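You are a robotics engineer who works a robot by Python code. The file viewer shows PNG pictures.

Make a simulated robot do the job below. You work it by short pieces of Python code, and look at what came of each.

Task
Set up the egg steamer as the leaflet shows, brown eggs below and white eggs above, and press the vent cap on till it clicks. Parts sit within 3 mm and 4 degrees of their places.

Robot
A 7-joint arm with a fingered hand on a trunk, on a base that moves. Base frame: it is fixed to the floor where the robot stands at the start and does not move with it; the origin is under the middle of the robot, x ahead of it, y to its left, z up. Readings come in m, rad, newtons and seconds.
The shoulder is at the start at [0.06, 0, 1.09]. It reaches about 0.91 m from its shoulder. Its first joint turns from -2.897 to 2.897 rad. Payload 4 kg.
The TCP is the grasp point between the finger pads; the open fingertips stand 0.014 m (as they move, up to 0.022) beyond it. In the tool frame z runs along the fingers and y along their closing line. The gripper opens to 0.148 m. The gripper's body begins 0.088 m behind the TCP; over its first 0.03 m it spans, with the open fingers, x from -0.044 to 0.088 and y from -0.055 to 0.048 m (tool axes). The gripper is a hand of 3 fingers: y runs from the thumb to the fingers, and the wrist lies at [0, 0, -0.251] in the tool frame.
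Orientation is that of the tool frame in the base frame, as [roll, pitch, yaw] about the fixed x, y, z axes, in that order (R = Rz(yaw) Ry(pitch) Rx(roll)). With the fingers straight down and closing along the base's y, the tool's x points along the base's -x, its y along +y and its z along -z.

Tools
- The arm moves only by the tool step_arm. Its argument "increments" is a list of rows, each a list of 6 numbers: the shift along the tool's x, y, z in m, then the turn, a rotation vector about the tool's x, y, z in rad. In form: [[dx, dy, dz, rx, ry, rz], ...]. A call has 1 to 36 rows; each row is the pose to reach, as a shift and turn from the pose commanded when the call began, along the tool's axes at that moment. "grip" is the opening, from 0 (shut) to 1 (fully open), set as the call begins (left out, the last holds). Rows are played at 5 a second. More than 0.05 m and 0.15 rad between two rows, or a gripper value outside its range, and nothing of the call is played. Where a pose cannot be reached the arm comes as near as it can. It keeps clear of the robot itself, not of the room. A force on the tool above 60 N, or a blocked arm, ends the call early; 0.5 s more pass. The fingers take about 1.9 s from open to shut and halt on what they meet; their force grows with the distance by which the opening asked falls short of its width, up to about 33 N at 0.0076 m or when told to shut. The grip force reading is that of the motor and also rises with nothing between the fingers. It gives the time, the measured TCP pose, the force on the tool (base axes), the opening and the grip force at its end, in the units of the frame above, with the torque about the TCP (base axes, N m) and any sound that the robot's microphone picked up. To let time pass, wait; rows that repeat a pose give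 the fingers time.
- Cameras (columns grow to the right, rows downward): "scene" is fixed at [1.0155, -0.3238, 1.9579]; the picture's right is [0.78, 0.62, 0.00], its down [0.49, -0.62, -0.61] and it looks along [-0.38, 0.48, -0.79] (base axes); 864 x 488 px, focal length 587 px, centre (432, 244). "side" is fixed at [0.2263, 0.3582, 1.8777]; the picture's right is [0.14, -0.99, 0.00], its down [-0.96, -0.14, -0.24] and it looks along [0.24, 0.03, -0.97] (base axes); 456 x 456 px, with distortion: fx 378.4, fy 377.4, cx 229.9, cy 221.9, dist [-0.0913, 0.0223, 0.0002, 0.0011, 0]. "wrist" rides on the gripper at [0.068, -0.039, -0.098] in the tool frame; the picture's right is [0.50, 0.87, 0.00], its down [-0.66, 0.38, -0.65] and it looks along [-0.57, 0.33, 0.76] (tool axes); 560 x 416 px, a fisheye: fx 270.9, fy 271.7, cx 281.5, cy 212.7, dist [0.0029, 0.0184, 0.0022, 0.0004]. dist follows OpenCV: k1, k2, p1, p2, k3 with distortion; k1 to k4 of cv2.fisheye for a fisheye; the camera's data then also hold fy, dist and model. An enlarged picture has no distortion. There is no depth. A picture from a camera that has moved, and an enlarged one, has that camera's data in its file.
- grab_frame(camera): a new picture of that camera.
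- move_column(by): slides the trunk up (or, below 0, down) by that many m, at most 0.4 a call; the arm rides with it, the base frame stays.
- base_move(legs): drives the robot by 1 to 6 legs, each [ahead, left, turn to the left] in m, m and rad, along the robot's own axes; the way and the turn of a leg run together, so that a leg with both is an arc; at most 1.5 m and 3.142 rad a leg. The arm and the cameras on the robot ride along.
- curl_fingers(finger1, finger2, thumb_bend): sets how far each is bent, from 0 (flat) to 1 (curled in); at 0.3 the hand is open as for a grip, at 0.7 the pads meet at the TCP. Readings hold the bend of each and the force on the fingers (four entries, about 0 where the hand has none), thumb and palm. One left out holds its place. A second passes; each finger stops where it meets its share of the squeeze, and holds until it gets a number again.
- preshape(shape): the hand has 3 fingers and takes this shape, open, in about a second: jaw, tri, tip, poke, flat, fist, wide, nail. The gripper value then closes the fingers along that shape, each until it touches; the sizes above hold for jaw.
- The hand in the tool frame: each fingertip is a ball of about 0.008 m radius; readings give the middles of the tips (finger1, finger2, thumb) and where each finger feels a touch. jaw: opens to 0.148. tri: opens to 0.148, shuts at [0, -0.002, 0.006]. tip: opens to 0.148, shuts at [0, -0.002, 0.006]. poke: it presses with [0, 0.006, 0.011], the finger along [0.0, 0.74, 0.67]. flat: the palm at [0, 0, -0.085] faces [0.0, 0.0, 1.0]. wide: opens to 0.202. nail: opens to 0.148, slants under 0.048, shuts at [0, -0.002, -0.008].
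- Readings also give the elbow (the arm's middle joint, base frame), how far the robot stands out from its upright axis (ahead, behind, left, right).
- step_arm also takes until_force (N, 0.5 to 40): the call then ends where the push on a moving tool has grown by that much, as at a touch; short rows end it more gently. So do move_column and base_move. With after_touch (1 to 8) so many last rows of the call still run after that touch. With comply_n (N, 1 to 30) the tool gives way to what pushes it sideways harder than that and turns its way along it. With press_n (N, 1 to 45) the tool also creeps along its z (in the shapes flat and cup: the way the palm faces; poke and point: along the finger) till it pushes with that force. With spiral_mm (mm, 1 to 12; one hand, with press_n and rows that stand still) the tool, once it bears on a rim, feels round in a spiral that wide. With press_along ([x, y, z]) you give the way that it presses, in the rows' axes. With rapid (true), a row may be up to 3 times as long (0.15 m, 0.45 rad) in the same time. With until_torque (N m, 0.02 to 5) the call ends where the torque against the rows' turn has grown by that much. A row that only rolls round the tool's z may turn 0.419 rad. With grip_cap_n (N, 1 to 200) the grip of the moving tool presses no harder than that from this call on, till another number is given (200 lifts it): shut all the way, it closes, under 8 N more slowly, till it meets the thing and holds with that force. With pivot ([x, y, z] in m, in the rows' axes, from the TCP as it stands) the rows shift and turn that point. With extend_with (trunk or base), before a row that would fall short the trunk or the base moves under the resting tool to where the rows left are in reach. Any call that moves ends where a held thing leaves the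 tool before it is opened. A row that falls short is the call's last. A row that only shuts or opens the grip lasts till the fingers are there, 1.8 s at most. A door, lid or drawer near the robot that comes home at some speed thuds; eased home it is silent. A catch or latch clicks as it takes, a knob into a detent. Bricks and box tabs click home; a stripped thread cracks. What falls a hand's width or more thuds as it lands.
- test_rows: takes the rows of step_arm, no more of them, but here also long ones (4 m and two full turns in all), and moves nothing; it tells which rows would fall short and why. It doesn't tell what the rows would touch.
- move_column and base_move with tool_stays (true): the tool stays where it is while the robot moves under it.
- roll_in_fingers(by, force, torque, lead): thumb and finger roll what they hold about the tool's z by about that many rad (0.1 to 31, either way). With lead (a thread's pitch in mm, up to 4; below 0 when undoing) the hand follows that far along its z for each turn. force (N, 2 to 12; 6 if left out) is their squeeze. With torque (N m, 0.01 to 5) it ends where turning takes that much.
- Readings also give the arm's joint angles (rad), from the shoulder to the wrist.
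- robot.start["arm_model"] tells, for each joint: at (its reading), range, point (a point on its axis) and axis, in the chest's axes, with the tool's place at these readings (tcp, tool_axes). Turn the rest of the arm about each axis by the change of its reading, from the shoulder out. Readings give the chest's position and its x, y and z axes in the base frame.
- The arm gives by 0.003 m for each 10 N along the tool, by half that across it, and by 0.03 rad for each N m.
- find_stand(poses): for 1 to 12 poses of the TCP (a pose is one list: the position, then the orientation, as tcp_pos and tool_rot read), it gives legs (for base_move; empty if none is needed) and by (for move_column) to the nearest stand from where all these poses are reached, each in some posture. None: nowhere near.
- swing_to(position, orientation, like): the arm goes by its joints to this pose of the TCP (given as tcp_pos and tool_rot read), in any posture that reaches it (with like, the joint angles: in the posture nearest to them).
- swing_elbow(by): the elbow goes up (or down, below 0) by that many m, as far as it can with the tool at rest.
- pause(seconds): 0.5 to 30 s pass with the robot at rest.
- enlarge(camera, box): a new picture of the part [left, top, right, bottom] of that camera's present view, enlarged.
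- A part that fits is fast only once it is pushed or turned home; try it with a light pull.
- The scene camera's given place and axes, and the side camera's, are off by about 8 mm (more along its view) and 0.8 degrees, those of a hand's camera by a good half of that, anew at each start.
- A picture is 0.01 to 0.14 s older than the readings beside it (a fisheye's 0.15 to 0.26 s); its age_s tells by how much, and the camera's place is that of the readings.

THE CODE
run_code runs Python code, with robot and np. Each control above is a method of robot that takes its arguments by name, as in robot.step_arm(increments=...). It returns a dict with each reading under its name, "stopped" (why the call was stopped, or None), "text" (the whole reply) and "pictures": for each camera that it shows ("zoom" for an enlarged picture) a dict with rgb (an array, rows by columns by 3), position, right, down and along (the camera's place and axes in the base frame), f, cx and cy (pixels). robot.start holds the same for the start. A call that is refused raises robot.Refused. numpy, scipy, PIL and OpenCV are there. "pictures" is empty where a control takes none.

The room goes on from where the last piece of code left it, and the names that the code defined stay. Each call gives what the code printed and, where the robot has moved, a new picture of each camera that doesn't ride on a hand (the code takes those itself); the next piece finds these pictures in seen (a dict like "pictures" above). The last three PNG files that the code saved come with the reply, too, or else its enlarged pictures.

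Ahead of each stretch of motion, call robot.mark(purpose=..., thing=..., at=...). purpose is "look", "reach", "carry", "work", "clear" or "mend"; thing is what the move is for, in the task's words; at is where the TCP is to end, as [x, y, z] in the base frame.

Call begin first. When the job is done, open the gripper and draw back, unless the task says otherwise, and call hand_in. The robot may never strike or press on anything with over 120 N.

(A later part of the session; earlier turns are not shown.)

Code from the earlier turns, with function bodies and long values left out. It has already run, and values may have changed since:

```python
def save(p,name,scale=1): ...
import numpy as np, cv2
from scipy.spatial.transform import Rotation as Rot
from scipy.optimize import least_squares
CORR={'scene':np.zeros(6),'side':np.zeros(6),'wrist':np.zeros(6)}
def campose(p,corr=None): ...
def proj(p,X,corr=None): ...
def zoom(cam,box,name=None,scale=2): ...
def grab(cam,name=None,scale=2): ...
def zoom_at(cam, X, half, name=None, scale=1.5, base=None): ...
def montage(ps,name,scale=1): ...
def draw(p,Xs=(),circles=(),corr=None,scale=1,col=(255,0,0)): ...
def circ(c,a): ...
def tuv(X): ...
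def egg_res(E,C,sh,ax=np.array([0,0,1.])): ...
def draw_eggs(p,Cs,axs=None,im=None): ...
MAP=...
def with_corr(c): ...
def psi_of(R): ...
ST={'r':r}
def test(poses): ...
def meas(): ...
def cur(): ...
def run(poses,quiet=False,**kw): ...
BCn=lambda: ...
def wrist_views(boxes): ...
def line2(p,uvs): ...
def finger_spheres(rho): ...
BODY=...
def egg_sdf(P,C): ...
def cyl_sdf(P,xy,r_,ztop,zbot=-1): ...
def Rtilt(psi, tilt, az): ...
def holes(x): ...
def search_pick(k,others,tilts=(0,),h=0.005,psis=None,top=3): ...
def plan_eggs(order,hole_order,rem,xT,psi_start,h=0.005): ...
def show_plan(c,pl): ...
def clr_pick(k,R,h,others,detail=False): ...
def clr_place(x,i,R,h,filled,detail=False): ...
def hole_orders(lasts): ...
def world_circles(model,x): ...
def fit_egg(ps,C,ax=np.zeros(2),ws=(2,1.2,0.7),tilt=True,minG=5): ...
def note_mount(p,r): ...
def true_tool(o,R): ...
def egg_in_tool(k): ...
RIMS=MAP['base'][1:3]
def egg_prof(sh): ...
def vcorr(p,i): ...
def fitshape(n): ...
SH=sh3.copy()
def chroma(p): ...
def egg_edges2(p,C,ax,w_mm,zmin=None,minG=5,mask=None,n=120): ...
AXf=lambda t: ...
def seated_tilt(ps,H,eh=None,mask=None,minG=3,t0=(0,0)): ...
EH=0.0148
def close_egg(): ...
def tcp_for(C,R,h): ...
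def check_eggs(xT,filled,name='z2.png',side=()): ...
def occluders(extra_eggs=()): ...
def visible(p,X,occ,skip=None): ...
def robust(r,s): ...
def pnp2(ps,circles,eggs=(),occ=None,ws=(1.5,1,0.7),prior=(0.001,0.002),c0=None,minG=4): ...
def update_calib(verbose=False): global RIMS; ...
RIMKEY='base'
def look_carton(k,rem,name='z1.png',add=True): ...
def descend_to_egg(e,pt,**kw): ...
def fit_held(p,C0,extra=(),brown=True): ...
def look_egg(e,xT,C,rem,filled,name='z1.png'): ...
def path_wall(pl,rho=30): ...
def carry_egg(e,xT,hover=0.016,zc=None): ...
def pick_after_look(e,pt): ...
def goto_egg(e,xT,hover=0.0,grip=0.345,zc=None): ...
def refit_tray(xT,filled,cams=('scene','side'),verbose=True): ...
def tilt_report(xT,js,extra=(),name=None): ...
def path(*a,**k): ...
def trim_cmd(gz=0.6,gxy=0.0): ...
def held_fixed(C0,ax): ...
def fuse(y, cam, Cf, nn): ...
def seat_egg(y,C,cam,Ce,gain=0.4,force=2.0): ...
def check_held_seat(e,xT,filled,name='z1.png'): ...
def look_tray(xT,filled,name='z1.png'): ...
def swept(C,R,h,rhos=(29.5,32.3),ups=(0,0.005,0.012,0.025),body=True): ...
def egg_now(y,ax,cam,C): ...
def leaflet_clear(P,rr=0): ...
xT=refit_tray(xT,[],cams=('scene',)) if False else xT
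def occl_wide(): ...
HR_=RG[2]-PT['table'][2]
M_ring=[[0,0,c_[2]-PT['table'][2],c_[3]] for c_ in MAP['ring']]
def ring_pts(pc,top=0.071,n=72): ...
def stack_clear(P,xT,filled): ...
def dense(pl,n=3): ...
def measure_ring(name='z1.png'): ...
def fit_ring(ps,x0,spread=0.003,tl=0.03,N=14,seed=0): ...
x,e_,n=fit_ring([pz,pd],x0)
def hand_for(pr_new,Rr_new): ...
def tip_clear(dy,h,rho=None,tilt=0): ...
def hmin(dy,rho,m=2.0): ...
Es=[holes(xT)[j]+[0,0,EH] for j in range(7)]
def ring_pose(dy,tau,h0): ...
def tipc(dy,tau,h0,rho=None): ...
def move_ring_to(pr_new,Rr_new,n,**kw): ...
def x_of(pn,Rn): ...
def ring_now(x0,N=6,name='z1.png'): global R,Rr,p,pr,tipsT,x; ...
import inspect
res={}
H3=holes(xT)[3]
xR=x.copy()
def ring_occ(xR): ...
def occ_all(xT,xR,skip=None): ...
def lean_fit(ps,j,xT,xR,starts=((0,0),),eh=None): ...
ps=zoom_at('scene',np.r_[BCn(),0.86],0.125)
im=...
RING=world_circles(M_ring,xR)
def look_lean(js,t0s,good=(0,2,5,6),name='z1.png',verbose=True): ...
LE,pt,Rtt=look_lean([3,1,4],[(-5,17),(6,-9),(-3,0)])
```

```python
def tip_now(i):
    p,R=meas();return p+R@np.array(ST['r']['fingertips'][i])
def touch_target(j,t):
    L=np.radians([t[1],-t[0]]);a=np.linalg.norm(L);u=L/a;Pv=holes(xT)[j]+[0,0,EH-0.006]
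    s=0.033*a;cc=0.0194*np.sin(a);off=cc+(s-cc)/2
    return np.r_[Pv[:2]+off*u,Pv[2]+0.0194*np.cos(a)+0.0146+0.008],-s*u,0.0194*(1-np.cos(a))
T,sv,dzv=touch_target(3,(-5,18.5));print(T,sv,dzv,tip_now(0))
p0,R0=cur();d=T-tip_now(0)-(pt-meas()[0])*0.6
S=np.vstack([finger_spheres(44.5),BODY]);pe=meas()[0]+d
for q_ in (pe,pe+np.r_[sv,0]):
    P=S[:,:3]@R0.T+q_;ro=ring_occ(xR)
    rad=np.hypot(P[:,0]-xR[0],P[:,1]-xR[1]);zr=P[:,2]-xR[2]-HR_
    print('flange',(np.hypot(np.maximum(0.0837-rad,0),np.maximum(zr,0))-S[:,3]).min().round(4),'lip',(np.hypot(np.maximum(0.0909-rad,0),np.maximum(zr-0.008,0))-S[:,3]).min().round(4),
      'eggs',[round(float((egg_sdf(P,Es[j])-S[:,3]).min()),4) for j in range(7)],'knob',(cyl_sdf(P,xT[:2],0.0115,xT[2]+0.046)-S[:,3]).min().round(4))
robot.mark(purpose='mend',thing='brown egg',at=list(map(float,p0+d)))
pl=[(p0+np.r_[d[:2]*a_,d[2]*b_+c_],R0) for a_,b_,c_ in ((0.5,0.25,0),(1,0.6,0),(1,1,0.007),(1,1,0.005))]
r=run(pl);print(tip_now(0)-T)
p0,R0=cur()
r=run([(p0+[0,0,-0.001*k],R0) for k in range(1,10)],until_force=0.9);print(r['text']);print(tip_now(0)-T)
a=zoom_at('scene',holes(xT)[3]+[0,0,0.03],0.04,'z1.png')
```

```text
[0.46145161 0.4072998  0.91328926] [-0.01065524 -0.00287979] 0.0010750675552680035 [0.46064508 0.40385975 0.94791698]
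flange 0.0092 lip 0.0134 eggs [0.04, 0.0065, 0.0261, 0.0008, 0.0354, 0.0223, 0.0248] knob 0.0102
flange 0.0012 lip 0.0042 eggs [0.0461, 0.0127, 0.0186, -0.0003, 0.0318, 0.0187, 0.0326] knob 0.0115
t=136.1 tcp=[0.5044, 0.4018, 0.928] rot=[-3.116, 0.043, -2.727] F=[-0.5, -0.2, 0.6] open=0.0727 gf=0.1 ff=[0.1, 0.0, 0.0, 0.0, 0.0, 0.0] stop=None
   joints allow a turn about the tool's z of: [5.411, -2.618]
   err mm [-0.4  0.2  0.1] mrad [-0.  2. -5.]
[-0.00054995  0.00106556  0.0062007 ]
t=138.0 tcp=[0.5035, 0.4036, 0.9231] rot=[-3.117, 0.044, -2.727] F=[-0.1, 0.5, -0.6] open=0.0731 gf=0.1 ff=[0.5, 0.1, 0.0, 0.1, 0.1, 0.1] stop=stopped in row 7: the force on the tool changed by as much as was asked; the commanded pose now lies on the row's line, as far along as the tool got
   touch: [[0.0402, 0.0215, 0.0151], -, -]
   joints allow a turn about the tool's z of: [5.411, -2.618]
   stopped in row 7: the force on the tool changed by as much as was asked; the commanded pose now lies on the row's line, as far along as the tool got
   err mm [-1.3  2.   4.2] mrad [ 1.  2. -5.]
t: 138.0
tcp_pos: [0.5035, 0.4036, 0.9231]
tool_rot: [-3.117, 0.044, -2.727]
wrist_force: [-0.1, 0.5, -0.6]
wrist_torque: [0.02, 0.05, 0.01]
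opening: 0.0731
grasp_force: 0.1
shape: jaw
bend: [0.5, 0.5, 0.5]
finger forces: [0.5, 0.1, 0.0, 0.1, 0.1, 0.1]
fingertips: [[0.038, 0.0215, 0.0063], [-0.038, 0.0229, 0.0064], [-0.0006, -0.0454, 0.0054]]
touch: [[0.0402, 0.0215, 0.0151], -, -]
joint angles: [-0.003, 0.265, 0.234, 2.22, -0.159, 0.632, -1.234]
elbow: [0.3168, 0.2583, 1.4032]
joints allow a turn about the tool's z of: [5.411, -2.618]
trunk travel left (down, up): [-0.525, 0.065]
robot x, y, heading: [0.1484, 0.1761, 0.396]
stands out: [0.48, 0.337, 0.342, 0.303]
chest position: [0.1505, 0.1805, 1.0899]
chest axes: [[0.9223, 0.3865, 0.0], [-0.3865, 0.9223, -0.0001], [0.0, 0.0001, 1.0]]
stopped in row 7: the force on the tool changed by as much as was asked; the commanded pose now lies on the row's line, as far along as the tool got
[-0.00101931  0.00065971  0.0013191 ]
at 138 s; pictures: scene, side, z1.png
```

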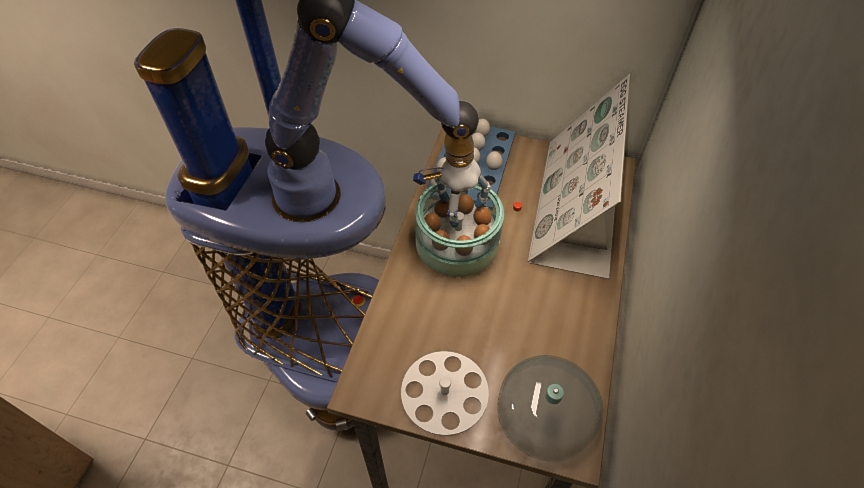

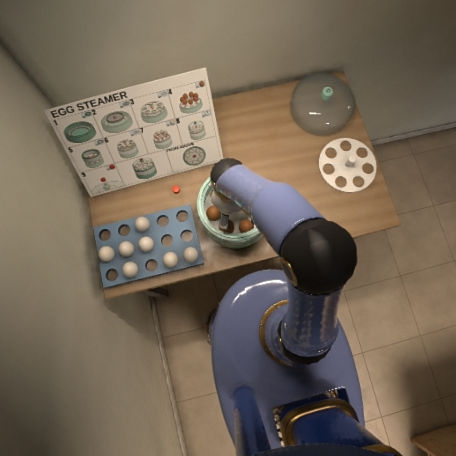

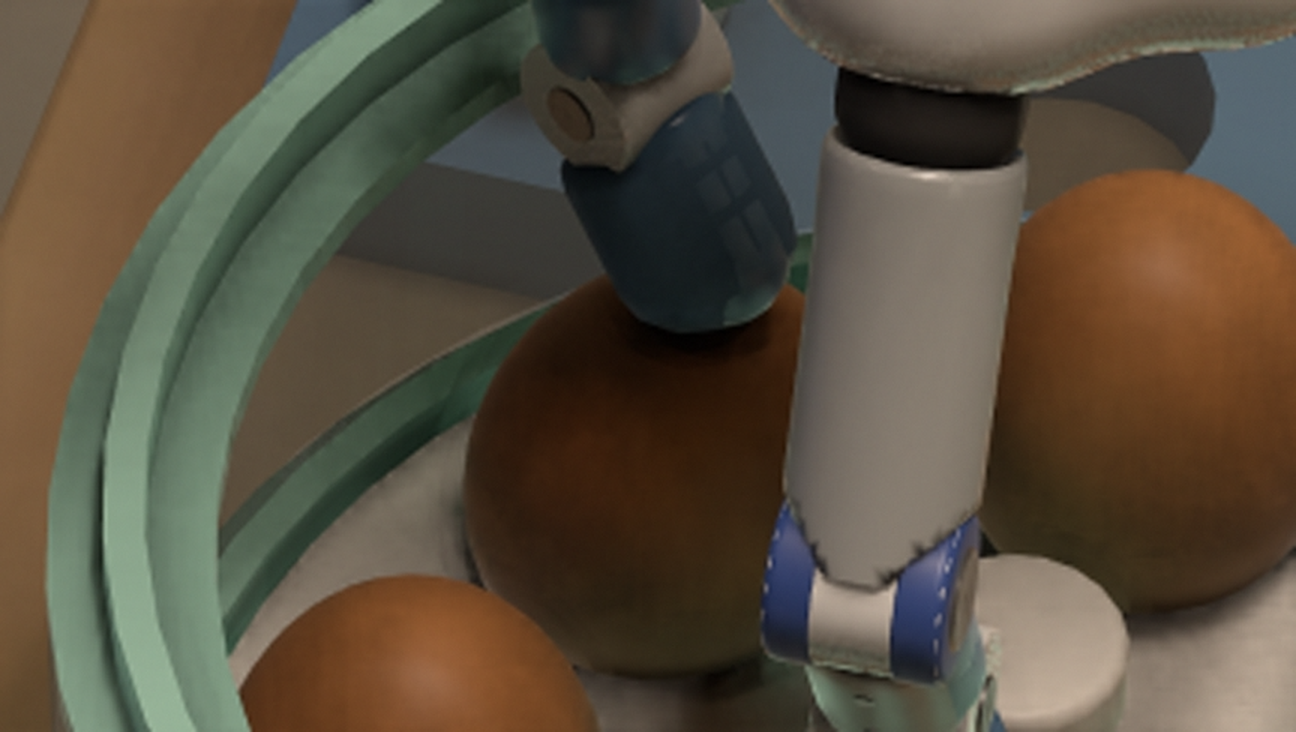

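```python
def roll(sv,dz,pn=1.5,step=0.0015):
    p0,R0=cur();n=max(2,int(np.ceil(np.linalg.norm(sv)/step)));t0=meas()[0]
    r=run([(p0+np.r_[sv,dz]*k/n,R0) for k in range(1,n+1)],press_n=pn,quiet=True)
    ST['cmd']=(np.r_[cur()[0][:2],meas()[0][2]],R0)
    print('moved',((meas()[0]-t0)*1000).round(1),'F',r['wrist_force'],'ff',r['finger forces'],r['stopped'],[l for l in r['text'].split('\n') if 'press' in l or 'touch' in l]);return r
robot.mark(purpose='mend',thing='brown egg',at=list(map(float,cur()[0]+np.r_[sv,dzv])))
r=roll(sv*0.85,dzv*0.9)
LE,pt,Rtt=look_lean([3],[(-1,4)])
```

```text
moved [-7.9 -3.7 -1.5] F [-0.1, 0.0, -0.6] ff [0.0, 0.0, 0.1, 0.0, 0.0, 0.0] None []
pnp [0. 0. 0. 0. 0. 0.] 0.105 449 true-meas [ 0.2 -0.1  0.2]
egg 3 scene [-47.    4.8] [15] wrist [-4.6 19.1] [72] both [-5.2 19.6] [ 0.16  0.24  0.41 -0.01  0.05] [21, 68] 0.046
at 140 s; pictures: scene, side, z1.png
```

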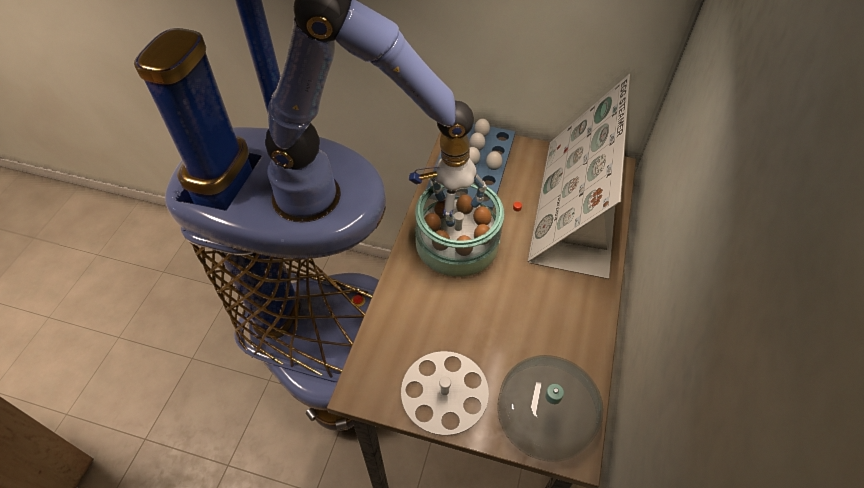

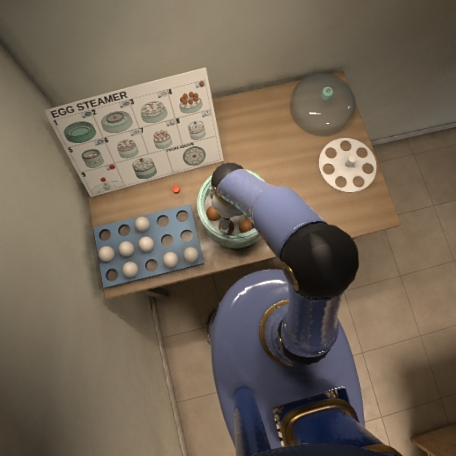

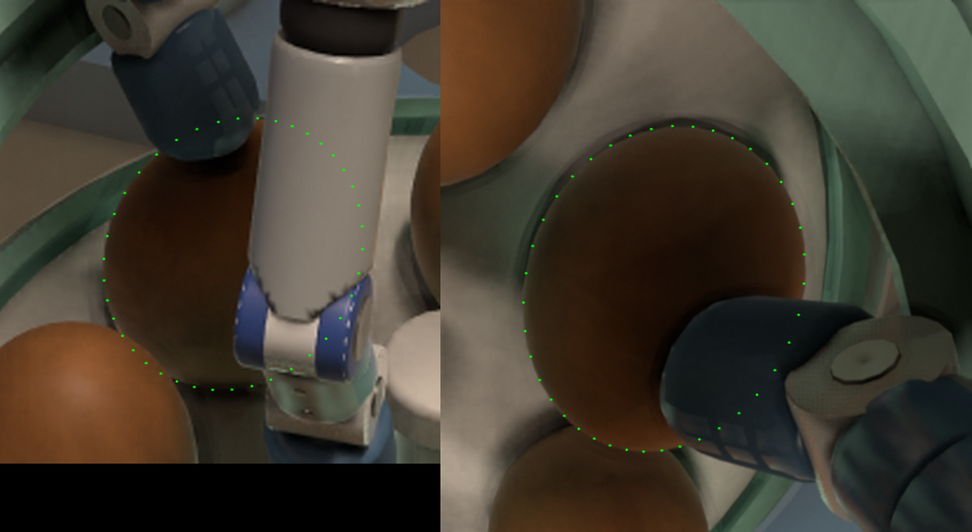

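```python
u=-sv/np.linalg.norm(sv);T2=T+np.r_[0.002*u,0]
p0,R0=cur();d=T2-tip_now(0);print(d)
robot.mark(purpose='mend',thing='brown egg',at=list(map(float,p0+d)))
pl=[(p0+np.r_[d[:2]*a_,b_],R0) for a_,b_ in ((0,0.003),(0.35,0.005),(0.75,0.005),(1,0.004),(1,0.003))]+[(p0+np.r_[d[:2],0.003-0.001*k],R0) for k in range(1,7)]
r=run(pl,until_force=1.5);print(tip_now(0)-T2)
```

```text
[0.01085004 0.00356211 0.0001809 ]
t=142.1 tcp=[0.5053, 0.4031, 0.9232] rot=[-3.117, 0.044, -2.727] F=[0.0, -0.9, -0.1] open=0.0732 gf=0.1 ff=[0.8, 0.1, 0.0, 0.0, 0.0, 0.0] stop=stopped in row 9: the force on the tool changed by as much as was asked; the commanded pose now lies on the row's line, as far along as the tool got
   touch: [[0.0399, 0.0215, 0.0155], -, -]
   joints allow a turn about the tool's z of: [5.411, -2.618]
   stopped in row 9: the force on the tool changed by as much as was asked; the commanded pose now lies on the row's line, as far along as the tool got
   err mm [ 0.  -1.6  4.6] mrad [0. 0. 0.]
[-0.00115004 -0.00036211  0.0014191 ]
at 142 s; pictures: scene, side
```

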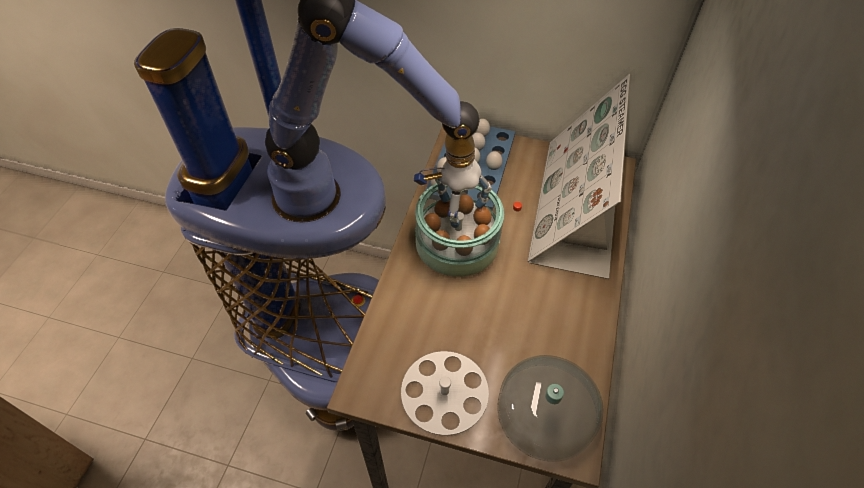

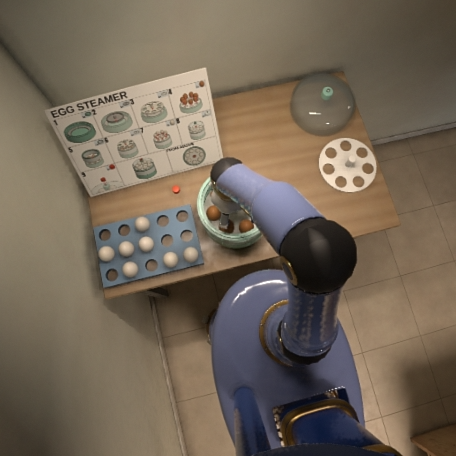

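```python
def roll(sv,z0,z1,step=0.0015):
    p0,R0=cur();n=max(2,int(np.ceil(np.linalg.norm(sv)/step)));t0=meas()[0]
    pl=([(p0+[0,0,z0],R0)] if z0 else [])+[(p0+np.r_[np.array(sv)*k/n,z0+(z1-z0)*k/n],R0) for k in range(1,n+1)]
    r=run(pl,quiet=True,until_force=9)
    print('moved',((meas()[0]-t0)*1000).round(1),'F',r['wrist_force'],'ff',r['finger forces'],r['stopped'],[l for l in r['text'].split('\n') if 'press' in l or 'touch' in l or 'fingertips' in l]);return r
r=roll(sv*0.55,-0.001,-0.001)
LE,pt,Rtt=look_lean([3],[(-3,11)])
```

```text
moved [-4.4 -1.5 -1. ] F [0.9, -0.2, 3.3] ff [2.8, 0.1, 0.0, 0.0, 0.0, 0.1] None ['fingertips: [[0.038, 0.0215, 0.0063], [-0.038, 0.0229, 0.0064], [-0.0006, -0.0454, 0.0054]]', 'touch: [[0.0402, 0.0223, 0.0152], -, -]']
pnp [0. 0. 0. 0. 0. 0.] 0.103 471 true-meas [-0.4  0.1 -0.5]
egg 3 scene [-10.9  19.2] [23] wrist [-5.3 19. ] [68] both [-6.1 19.4] [ 0.18  0.24  0.26 -0.    0.06] [23, 66] 0.052
at 144 s; pictures: scene, side, z1.png
```

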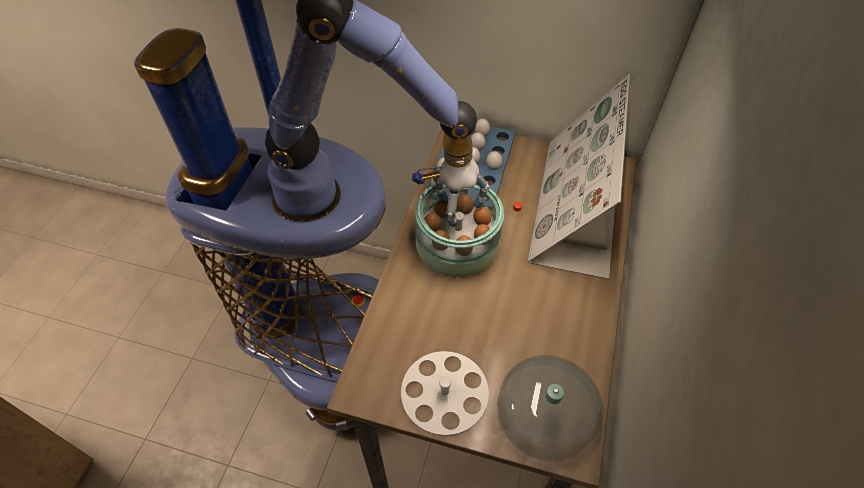

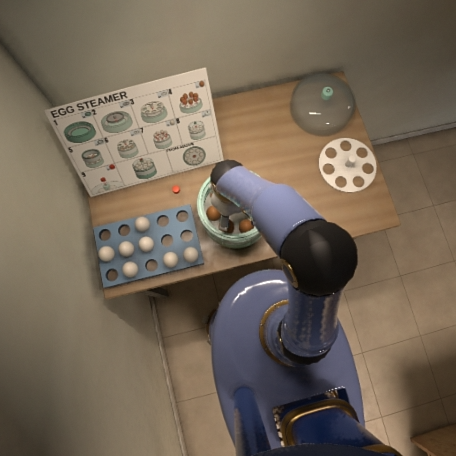

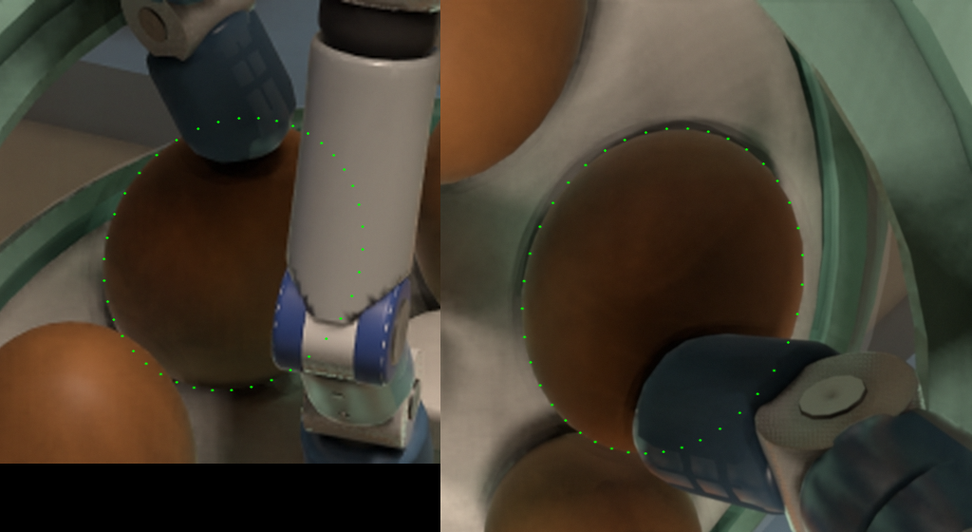

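```python
def egg_sdf_t(P,j,t):
    Pv=holes(xT)[j]+[0,0,EH-0.006];Re=Rot.from_rotvec(np.radians([t[0],t[1],0])).as_matrix()
    q=(P-Pv)@Re-[0,0,0.006];rr=np.hypot(q[:,0],q[:,1]);r_,z_=egg_prof(SH)
    D=np.sqrt((rr[:,None]-r_)**2+(q[:,2:3]-z_)**2);i=D.argmin(1);d=D.min(1)
    ins=(rr/SH[0])**2+(q[:,2]/SH[1])**2<0.9
    n=np.c_[q[:,:2]/rr[:,None]*(rr-r_[i])[:,None],q[:,2]-z_[i]]/d[:,None]
    return np.where(ins,-d,d),n@Re.T
TL={j:(0,0) for j in range(7)};TL[3]=(-5,19);TL[1]=(6.7,-9);TL[4]=(-2.5,0)
def hand_clear(p,R,rho,j,TL=TL):
    S=finger_spheres(rho);P=S[:,:3]@R.T+p;rr=S[:,3];o={}
    rad=np.hypot(P[:,0]-xR[0],P[:,1]-xR[1]);zr=P[:,2]-xR[2]-HR_
    o['ring']=min((np.hypot(np.maximum(0.0837-rad,0),np.maximum(zr,0))-rr).min(),(np.hypot(np.maximum(0.0909-rad,0),np.maximum(zr-0.008,0))-rr).min())
    o['others']=min((egg_sdf_t(P,k,TL[k])[0]-rr).min() for k in range(7) if k!=j)
    o['knob']=(cyl_sdf(P,xT[:2],0.0115,xT[2]+0.046)-rr).min();return {k:round(float(v)*1000,1) for k,v in o.items()}
def v_contact(j,t,R,rho,z,u,fing):
    """TCP xy at which both fingers touch egg j tilted by t; u: unit xy from egg toward hand"""
    S=finger_spheres(rho).reshape(3,-1,4);H=holes(xT)[j]
    def g(xy,det=False):
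        out=[];ns=[]
        for f_ in fing:
            P=S[f_][:,:3]@R.T+np.r_[xy,z];d,n=egg_sdf_t(P,j,t);d=d-S[f_][:,3];out.append(d.min());ns.append((int(d.argmin()),round(float(np.degrees(np.arccos(n[d.argmin(),2])))),round(float(np.degrees(np.arctan2(n[d.argmin(),1],n[d.argmin(),0]))))))
        return ns if det else np.array(out)*1000
    s=least_squares(g,H[:2]+0.034*u,x_scale=0.001,diff_step=2e-4);return s.x,g(s.x,True),s.fun.round(2)
u3=np.array([19,5.]);u3/=np.linalg.norm(u3)
for rho in (10,13):
  for tl in (0,10):
    R_=Rtilt(np.radians(-15),np.radians(tl),np.radians(15))
    for z in (0.905,0.908,0.911):
        a,na,fa=v_contact(3,TL[3],R_,rho,z,u3,(0,2));b,nb,fb=v_contact(3,(0,0),R_,rho,z,u3,(0,2))
        print(rho,tl,z,((a-H3[:2])*1000).round(1),na,((b-H3[:2])*1000).round(1),nb,hand_clear(np.r_[a+0.003*u3,z],R_,rho,3),hand_clear(np.r_[b,z],R_,rho,3)['ring'])
```

```text
10 0 0.905 [30.6  8.2] [(0, 64, 37), (0, 64, -7)] [26.3  7.1] [(0, 59, 36), (0, 59, -6)] {'ring': 4.0, 'others': 2.0, 'knob': 10.2} 0.5
10 0 0.908 [28.8  7.7] [(0, 57, 39), (0, 57, -9)] [24.4  6.5] [(0, 54, 38), (0, 54, -8)] {'ring': 4.4, 'others': 4.8, 'knob': 10.2} 0.3
10 0 0.911 [26.4  7. ] [(0, 50, 43), (0, 50, -13)] [21.9  5.9] [(0, 49, 41), (0, 49, -11)] {'ring': 4.4, 'others': 8.0, 'knob': 10.7} 0.5
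10 10 0.905 [31.   8.3] [(0, 62, 38), (0, 62, -8)] [26.7  7.1] [(0, 60, 37), (0, 60, -7)] {'ring': 7.2, 'others': 2.6, 'knob': 10.2} 3.4
10 10 0.908 [29.1  7.8] [(0, 54, 40), (0, 54, -10)] [24.6  6.6] [(0, 54, 39), (0, 54, -9)] {'ring': 7.3, 'others': 5.7, 'knob': 10.2} 3.6
10 10 0.911 [26.4  7. ] [(0, 47, 45), (0, 47, -14)] [21.9  5.9] [(0, 46, 42), (0, 46, -12)] {'ring': 7.0, 'others': 8.4, 'knob': 10.2} 2.7
13 0 0.905 [30.9  8.2] [(0, 62, 44), (0, 64, -15)] [26.6  7.1] [(0, 59, 43), (0, 59, -13)] {'ring': 2.6, 'others': 1.4, 'knob': 10.3} -1.3
13 0 0.908 [28.9  7.7] [(0, 58, 48), (0, 57, -18)] [24.5  6.6] [(0, 54, 46), (0, 54, -16)] {'ring': 2.6, 'others': 4.3, 'knob': 10.2} -1.3
13 0 0.911 [26.3  7. ] [(0, 50, 53), (0, 49, -22)] [21.9  5.9] [(0, 49, 50), (0, 49, -20)] {'ring': 2.8, 'others': 7.6, 'knob': 10.4} -1.6
13 10 0.905 [31.   8.3] [(0, 61, 45), (0, 61, -15)] [26.7  7.2] [(0, 58, 44), (0, 58, -14)] {'ring': 5.3, 'others': 2.4, 'knob': 10.3} 1.7
13 10 0.908 [28.9  7.7] [(0, 54, 49), (0, 53, -19)] [24.4  6.5] [(0, 52, 47), (0, 52, -17)] {'ring': 5.6, 'others': 5.5, 'knob': 10.2} 1.5
13 10 0.911 [25.8  6.9] [(0, 45, 55), (0, 45, -25)] [21.4  5.7] [(0, 46, 52), (0, 46, -22)] {'ring': 4.7, 'others': 8.0, 'knob': 10.2} 0.7
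at 144 s; pictures: none, as the robot has not moved
```

```python
R3=Rtilt(np.radians(-15),np.radians(10),np.radians(15));z3=0.909
a3,na,_=v_contact(3,TL[3],R3,10.5,z3,u3,(0,2));b3,nb,_=v_contact(3,(0,0),R3,10.5,z3,u3,(0,2));print(a3,b3,na,nb)
pre=np.r_[a3+0.0035*u3,z3];p0,R0=cur()
robot.mark(purpose='mend',thing='brown egg',at=list(map(float,pre)))
rv=Rot.from_matrix(R3@R0.T).as_rotvec();pl=[]
for s_,z in ((0,p0[2]+0.006),(0.1,0.935),(0.28,0.938),(0.47,0.938),(0.66,0.938),(0.85,0.936),(1,0.931),(1,0.923),(1,0.916),(1,0.9115),(1,z3),(1,z3)):
    pl.append((np.r_[p0[:2]+s_*(pre[:2]-p0[:2]),z],Rot.from_rotvec(s_*rv).as_matrix()@R0))
for k,(p_,R_) in enumerate(pl): print(k,hand_clear(p_,R_,max(10.5,45-7*k),-1),end=';')
r=run(pl,grip=0.035);print(r['fingertips'])
LE,pt,Rtt=look_lean([3],[(-5,19)]);print('true-pre',((pt-pre)*1000).round(1))
```

```text
[0.48130465 0.41257344] [0.47679734 0.41139218] [(0, 51, 43), (0, 51, -13)] [(0, 50, 41), (0, 50, -11)]
0 {'ring': 8.4, 'others': 6.6, 'knob': 13.6};1 {'ring': 15.8, 'others': 14.3, 'knob': 14.6};2 {'ring': 19.9, 'others': 19.5, 'knob': 16.0};3 {'ring': 21.6, 'others': 21.7, 'knob': 16.6};4 {'ring': 22.9, 'others': 23.5, 'knob': 19.0};5 {'ring': 22.0, 'others': 22.8, 'knob': 19.8};6 {'ring': 16.9, 'others': 18.7, 'knob': 17.1};7 {'ring': 12.3, 'others': 12.2, 'knob': 12.9};8 {'ring': 9.8, 'others': 7.0, 'knob': 10.6};9 {'ring': 8.1, 'others': 4.0, 'knob': 10.2};10 {'ring': 7.3, 'others': 2.5, 'knob': 10.2};11 {'ring': 7.3, 'others': 2.5, 'knob': 10.2};t=146.3 tcp=[0.4865, 0.4146, 0.9079] rot=[-3.052, -0.156, 2.88] F=[-0.2, -0.5, -0.2] open=0.0037 gf=0.2 ff=[0.0, 0.1, 0.0, 0.0, 0.1, 0.0] stop=None
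   joints allow a turn about the tool's z of: [4.712, -3.316]
   err mm [ 1.8  1.1 -1.1] mrad [-0.  5.  7.]
[[0.0096, 0.0052, 0.0056], [-0.0092, 0.0046, 0.0054], [-0.0005, -0.0107, 0.0066]]
pnp [0. 0. 0. 0. 0. 0.] 0.082 315 true-meas [-0.3  0.1  0.5]
egg 3 scene [-6.6 18.3] [18] wrist [-2.6 19.6] [99] both [-2.8 20.3] [0.09 0.62 0.3  0.11 0.02] [23, 98] 0.058
true-pre [ 1.5  1.3 -0.6]
at 146 s; pictures: scene, side, z1.png
```

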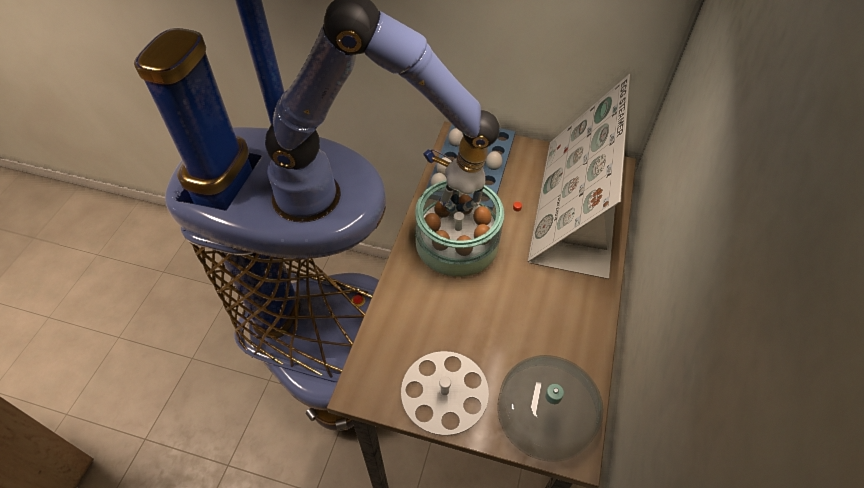

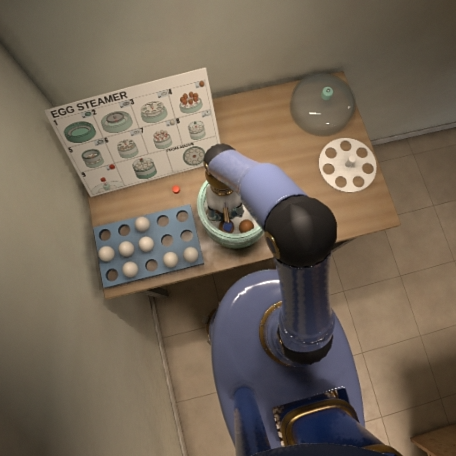

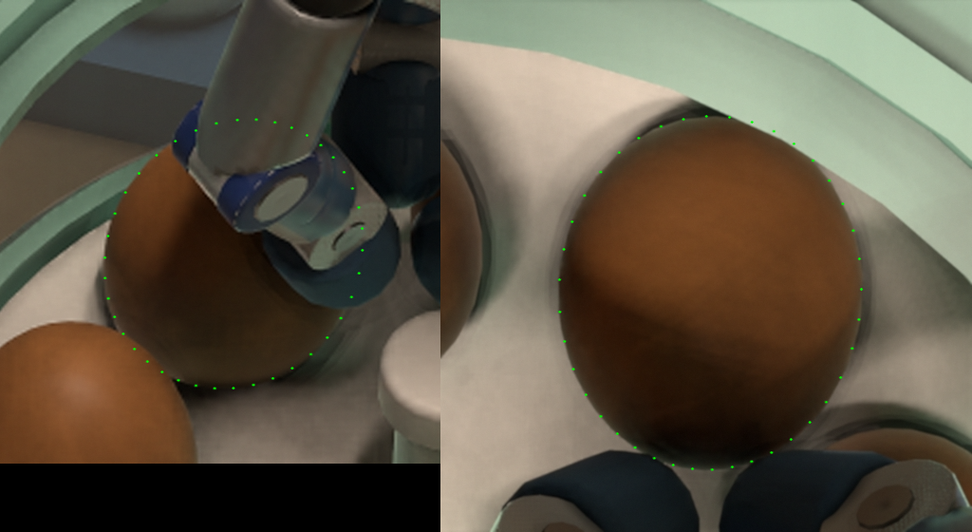

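```python
def push(d,step=0.0012):
    p0,R0=cur();d=np.r_[d,0][:3];n=max(2,int(np.ceil(np.linalg.norm(d)/step)));t0=meas()[0]
    r=run([(p0+d*k/n,R0) for k in range(1,n+1)],quiet=True,until_force=4)
    print('moved',((meas()[0]-t0)*1000).round(1),'F',r['wrist_force'],'ff',r['finger forces'],r['stopped'],[l for l in r['text'].split('\n') if 'touch' in l]);return r
robot.mark(purpose='mend',thing='brown egg',at=list(map(float,np.r_[b3,z3])))
r=push((a3+b3)/2-pt[:2])
LE,pt,Rtt=look_lean([3],[(-2,10)]);print('true-b3',((pt-np.r_[b3,z3])*1000).round(1))
```

```text
moved [-3.4 -2.5  1.5] F [1.5, 1.4, 1.4] ff [1.3, 0.1, 0.1, 0.1, 1.1, 0.1] stopped in row 7: the force on the tool changed by as much as was asked; the commanded pose now lies on the row's line, as far along as the tool got ['touch: [[0.0085, -0.0009, 0.0152], -, [0.0056, -0.0124, 0.0147]]']
pnp [0. 0. 0. 0. 0. 0.] 0.076 319 true-meas [-0.7  1.3  0. ]
egg 3 scene [0.  7.1] [22] wrist [-4.9 18.7] [65] both [-4.9 17.9] [-1.13  0.09  0.93 -0.12  0.17] [20, 64] 0.081
true-b3 [5.6 2.  0.4]
at 148 s; pictures: scene, side, z1.png
```

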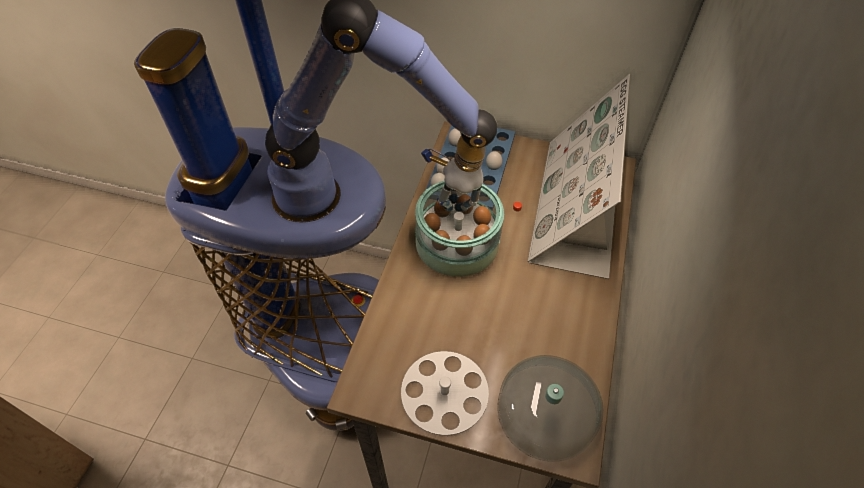

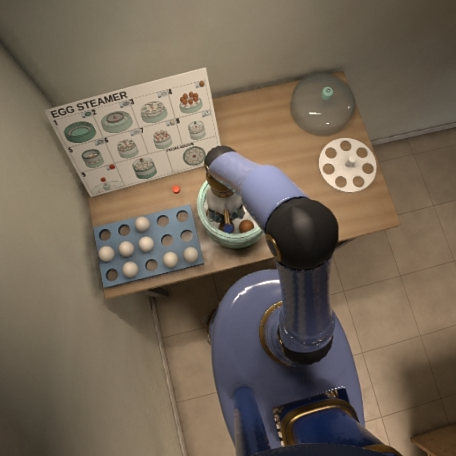

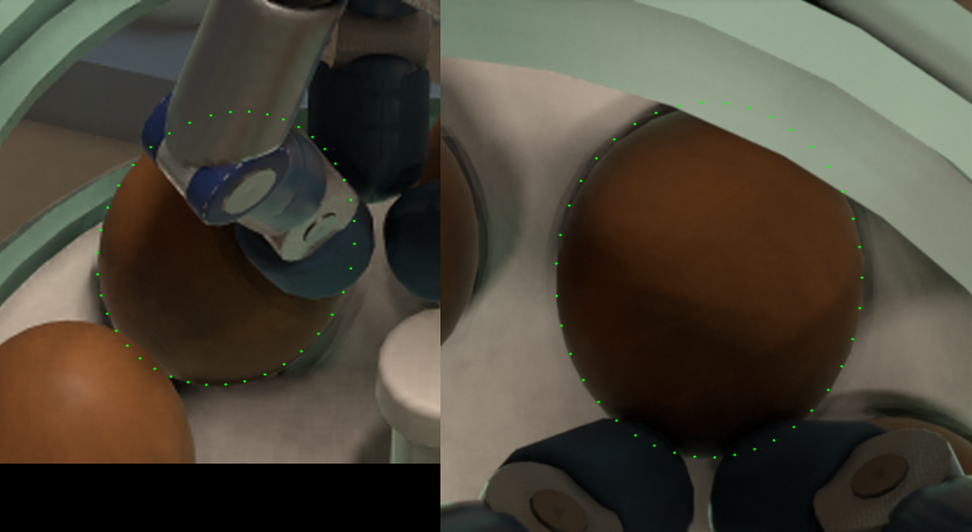

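```python
r=push(np.r_[-u3*0.004,0.0026])
def look_free(j,t0,name='z1.png'):
    return look_lean([j],[t0],name=name)
LE,pt,Rtt=look_lean([3],[(-3,11)]);print('true-b3',((pt-np.r_[b3,z3])*1000).round(1))
```

```text
moved [-6.7 -1.1  1.8] F [0.4, 0.0, 0.0] ff [1.1, 0.1, 0.0, 0.1, 0.0, 0.0] None ['touch: [[0.0112, 0.0005, 0.015], -, -]']
pnp [0. 0. 0. 0. 0. 0.] 0.073 290 true-meas [ 2.9  0.5 -1. ]
egg 3 scene [-1.  -0.6] [26] wrist [-0.2  4. ] [55] both [-0.2  4.3] [-0.7   0.44  0.07  0.03  0.01] [7, 58] 0.044
true-b3 [2.5 0.1 1.2]
at 150 s; pictures: scene, side, z1.png
```

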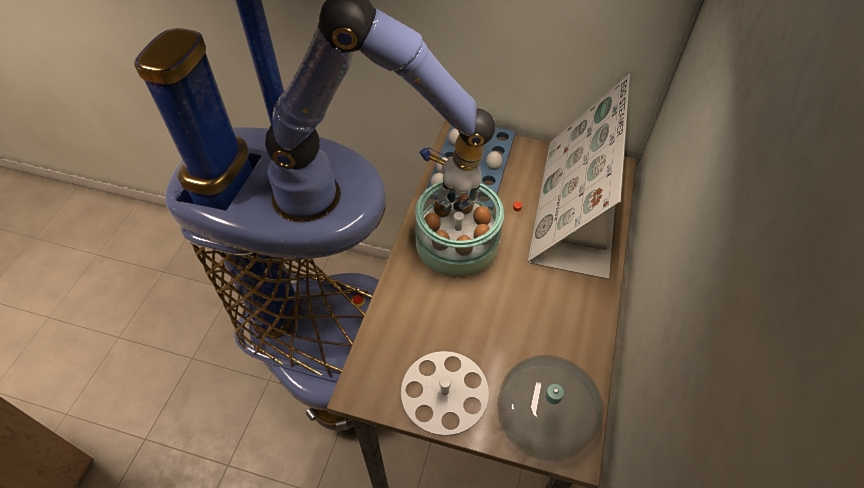

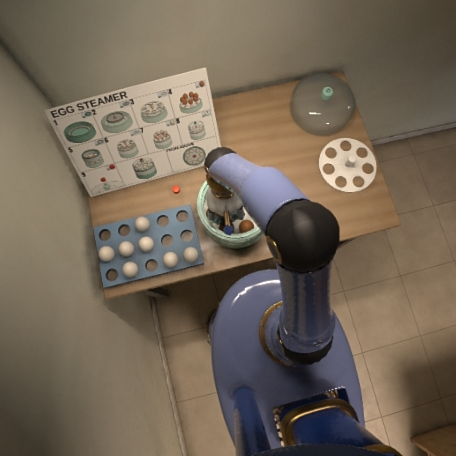

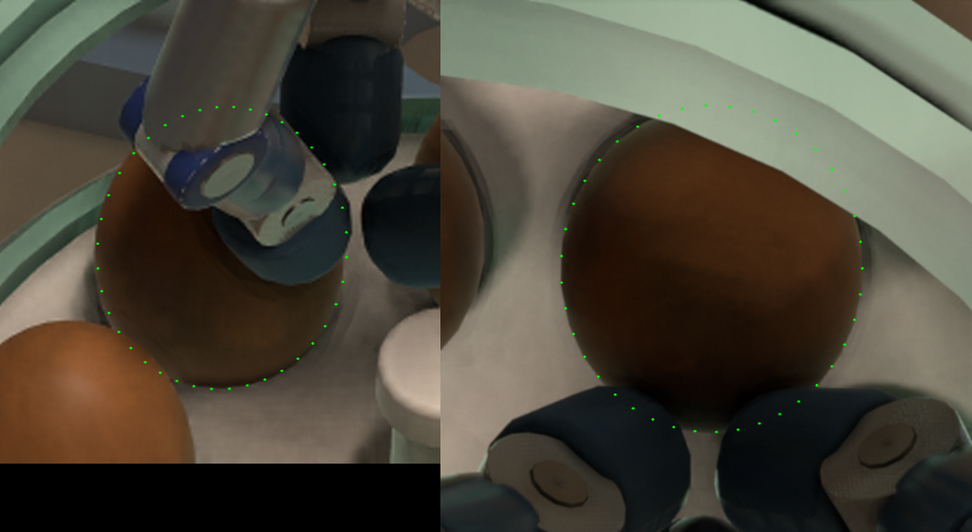

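```python
_fs=finger_spheres
def v_contact(j,t,R,rho,z,u,fing,fat=0.0013):
    S=finger_spheres(rho).reshape(3,-1,4);H=holes(xT)[j]
    def g(xy,det=False):
        out=[];ns=[]
        for f_ in fing:
            P=S[f_][:,:3]@R.T+np.r_[xy,z];d,n=egg_sdf_t(P,j,t);d=d-S[f_][:,3]-fat;out.append(d.min());ns.append((int(d.argmin()),round(float(np.degrees(np.arccos(n[d.argmin(),2])))),round(float(np.degrees(np.arctan2(n[d.argmin(),1],n[d.argmin(),0]))))))
        return ns if det else np.array(out)*1000
    s=least_squares(g,H[:2]+0.034*u,x_scale=0.001,diff_step=2e-4);return s.x,g(s.x,True),s.fun.round(2)
print('check egg3',v_contact(3,(0,0),R3,10.5,0.9112,u3,(0,2)),meas()[0])
TL[3]=(0,1)
u1=np.array([-9,-6.7]);u1/=np.linalg.norm(u1);az_=np.arctan2(u1[1],u1[0])
R1=Rtilt(az_+np.pi+np.radians(30),np.radians(10),az_);print(np.degrees(psi_of(R1)))
za,zb=0.910,0.912
a1,na,_=v_contact(1,TL[1],R1,10.5,za,u1,(1,2));b1,nb,_=v_contact(1,(0,0),R1,10.5,zb,u1,(1,2));print(a1,na,b1,nb)
pre=np.r_[a1+0.003*u1,za-0.001];print(hand_clear(pre,R1,10.5,1),hand_clear(np.r_[b1,zb],R1,10.5,1))
p0,R0=cur();robot.mark(purpose='mend',thing='brown egg',at=list(map(float,pre)))
pl=path([(p0+np.r_[u3*0.006,0.024],None),(np.r_[pre[:2],0.938],R1),(pre+[0,0,0.018],None)],blend=[0.012,0.008],vmax=0.03,acc=0.012)
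print(len(pl),[min(hand_clear(p_,R_,10.5,-1).values()) for p_,R_ in pl]);test(pl)
```

```text
check egg3 (array([0.47662337, 0.41134556]), [(0, 49, 42), (0, 49, -12)], array([0., 0.])) [0.4764 0.411  0.9112]
67.04689062511264
[0.5209361  0.42727506] [(0, 52, -169), (0, 52, -117)] [0.52482855 0.43017277] [(0, 45, -171), (0, 45, -115)]
{'ring': 9.0, 'others': 7.7, 'knob': 5.4} {'ring': 5.2, 'others': 12.2, 'knob': 6.3}
16 [10.4, 20.4, 20.2, 18.2, 16.9, 16.1, 16.0, 16.4, 17.3, 18.9, 21.0, 20.9, 20.2, 15.4, 12.1, 11.8]
every row is in reach
fingertips at the last pose, as now bent (base frame): [[0.509, 0.419, 0.918], [0.516, 0.436, 0.921], [0.527, 0.422, 0.921]]
at 150 s; pictures: scene, side
```

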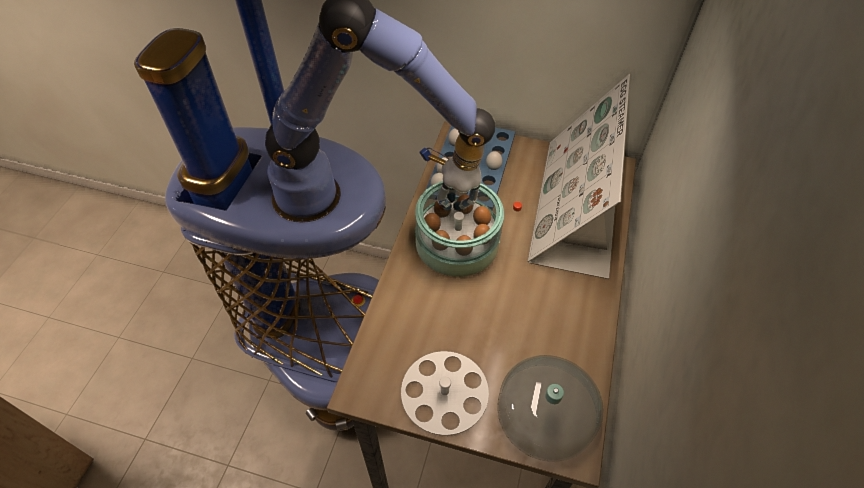

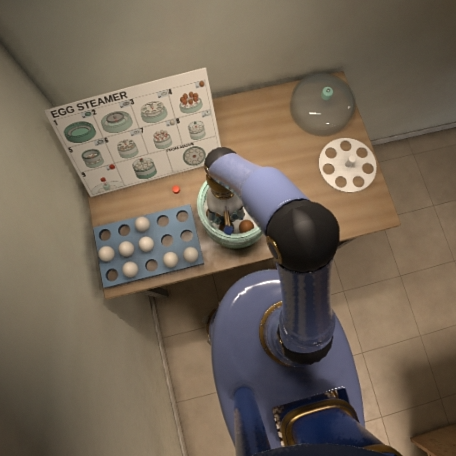

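```python
r=run(pl)
LE,pt,Rtt=look_lean([3,1],[(0,0),(6.7,-9)]);print('true-cmd',((pt-cur()[0])*1000).round(1))
```

```text
t=152.9 tcp=[0.5153, 0.4256, 0.9261] rot=[-3.048, 0.15, -1.973] F=[0.7, -0.9, 0.2] open=0.0045 gf=0.1 ff=[0.1, 0.1, 0.0, 0.1, 0.0, 0.0] stop=None
   joints allow a turn about the tool's z of: [6.109, -1.92]
   err mm [-3.2  0.1 -0.9] mrad [-3. -5. -2.]
pnp [0. 0. 0. 0. 0. 0.] 0.133 381 true-meas [2.7 0.4 0.1]
egg 3 scene [-2.7 -1.4] [51] wrist [-0.6  0.5] [85] both [-1.1  0.2] [-0.55  0.   -0.38  0.02  0.12] [48, 83] 0.058
egg 1 scene [ 5.5 -9.4] [50] wrist [ 6.3 -6.4] [36] both [ 6.8 -8. ] [-0.67 -0.02  0.41  0.12  0.07] [50, 37] 0.047
true-cmd [-0.5  0.5 -0.8]
at 153 s; pictures: scene, side, z1.png
```

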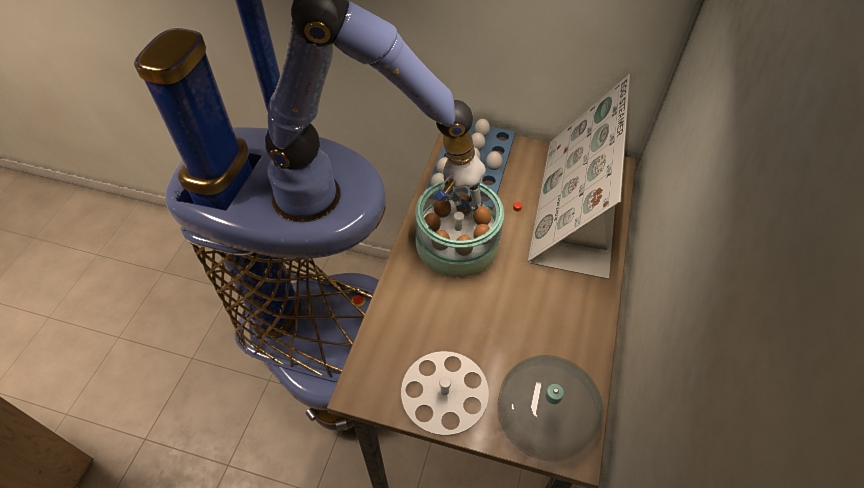

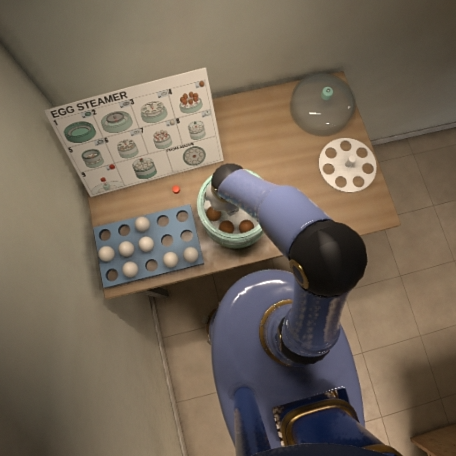

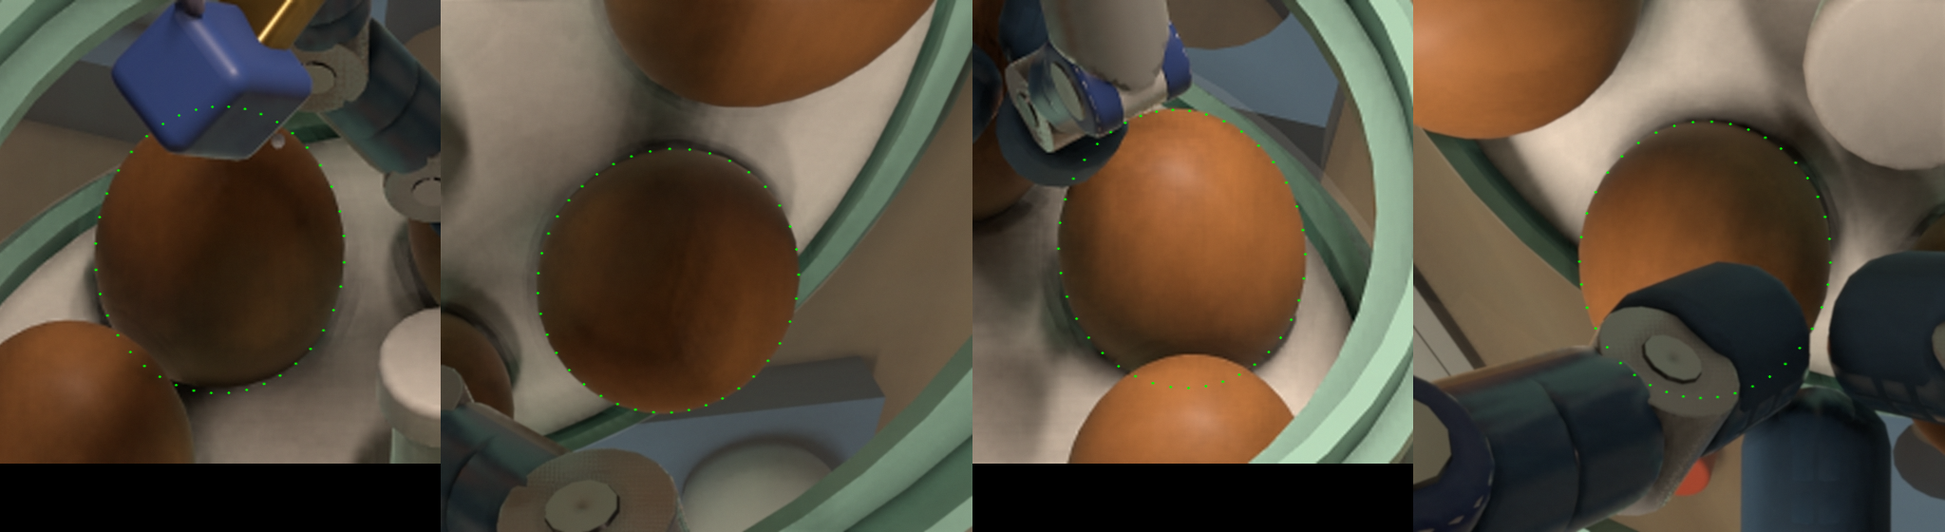

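```python
def tray_shift(js,tl):
    ps={j:zoom_at('scene',holes(xT)[j]+[0,0,0.02],0.04) for j in js};y=np.r_[0,0,np.radians([tl[j] for j in js]).ravel()]
    def CA(y,i,j):
        ax=AXf(y[2+2*i:4+2*i]);return holes(xT)[j]+np.r_[y[:2],EH-0.006]+0.006*ax,ax
    for w_ in (1.5,1,0.6):
        E=[]
        for i,j in enumerate(js):
            oc=occ_all(xT,xR,j);C,ax=CA(y,i,j);E.append(egg_edges2(ps[j],C,ax,w_,xT[2]+0.005,3,lambda p,P:visible(p,P,oc)))
        def f(y):
            return np.concatenate([egg_res([E[i]],*(lambda C,ax:(C,SH,ax))(*CA(y,i,j))) for i,j in enumerate(js) if len(E[i][1])]+[y[2:]*0.5])
        s=least_squares(f,y,loss='cauchy',f_scale=0.15,x_scale=[.001]*2+[.03]*(2*len(js)));y=s.x
    print('shift mm',(y[:2]*1000).round(2),{j:(np.degrees(y[2+2*i:4+2*i]).round(1).tolist(),len(E[i][1])) for i,j in enumerate(js)},np.median(np.abs(s.fun)).round(3));return y
y_=tray_shift([0,1,3,4,5,6],{0:(0,0),1:(6,-9),3:(0,0),4:(-2,0),5:(0,0),6:(0,0)})
```

```text
shift mm [-0.57  0.18] {0: ([-1.4, -1.2], 55), 1: ([5.4, -10.5], 48), 3: ([2.0, 0.8], 56), 4: ([-3.2, 0.3], 59), 5: ([-0.9, 1.3], 46), 6: ([-0.5, 0.2], 46)} 0.054
at 153 s; pictures: 466_zoom.png, 467_zoom.png, 468_zoom.png
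```

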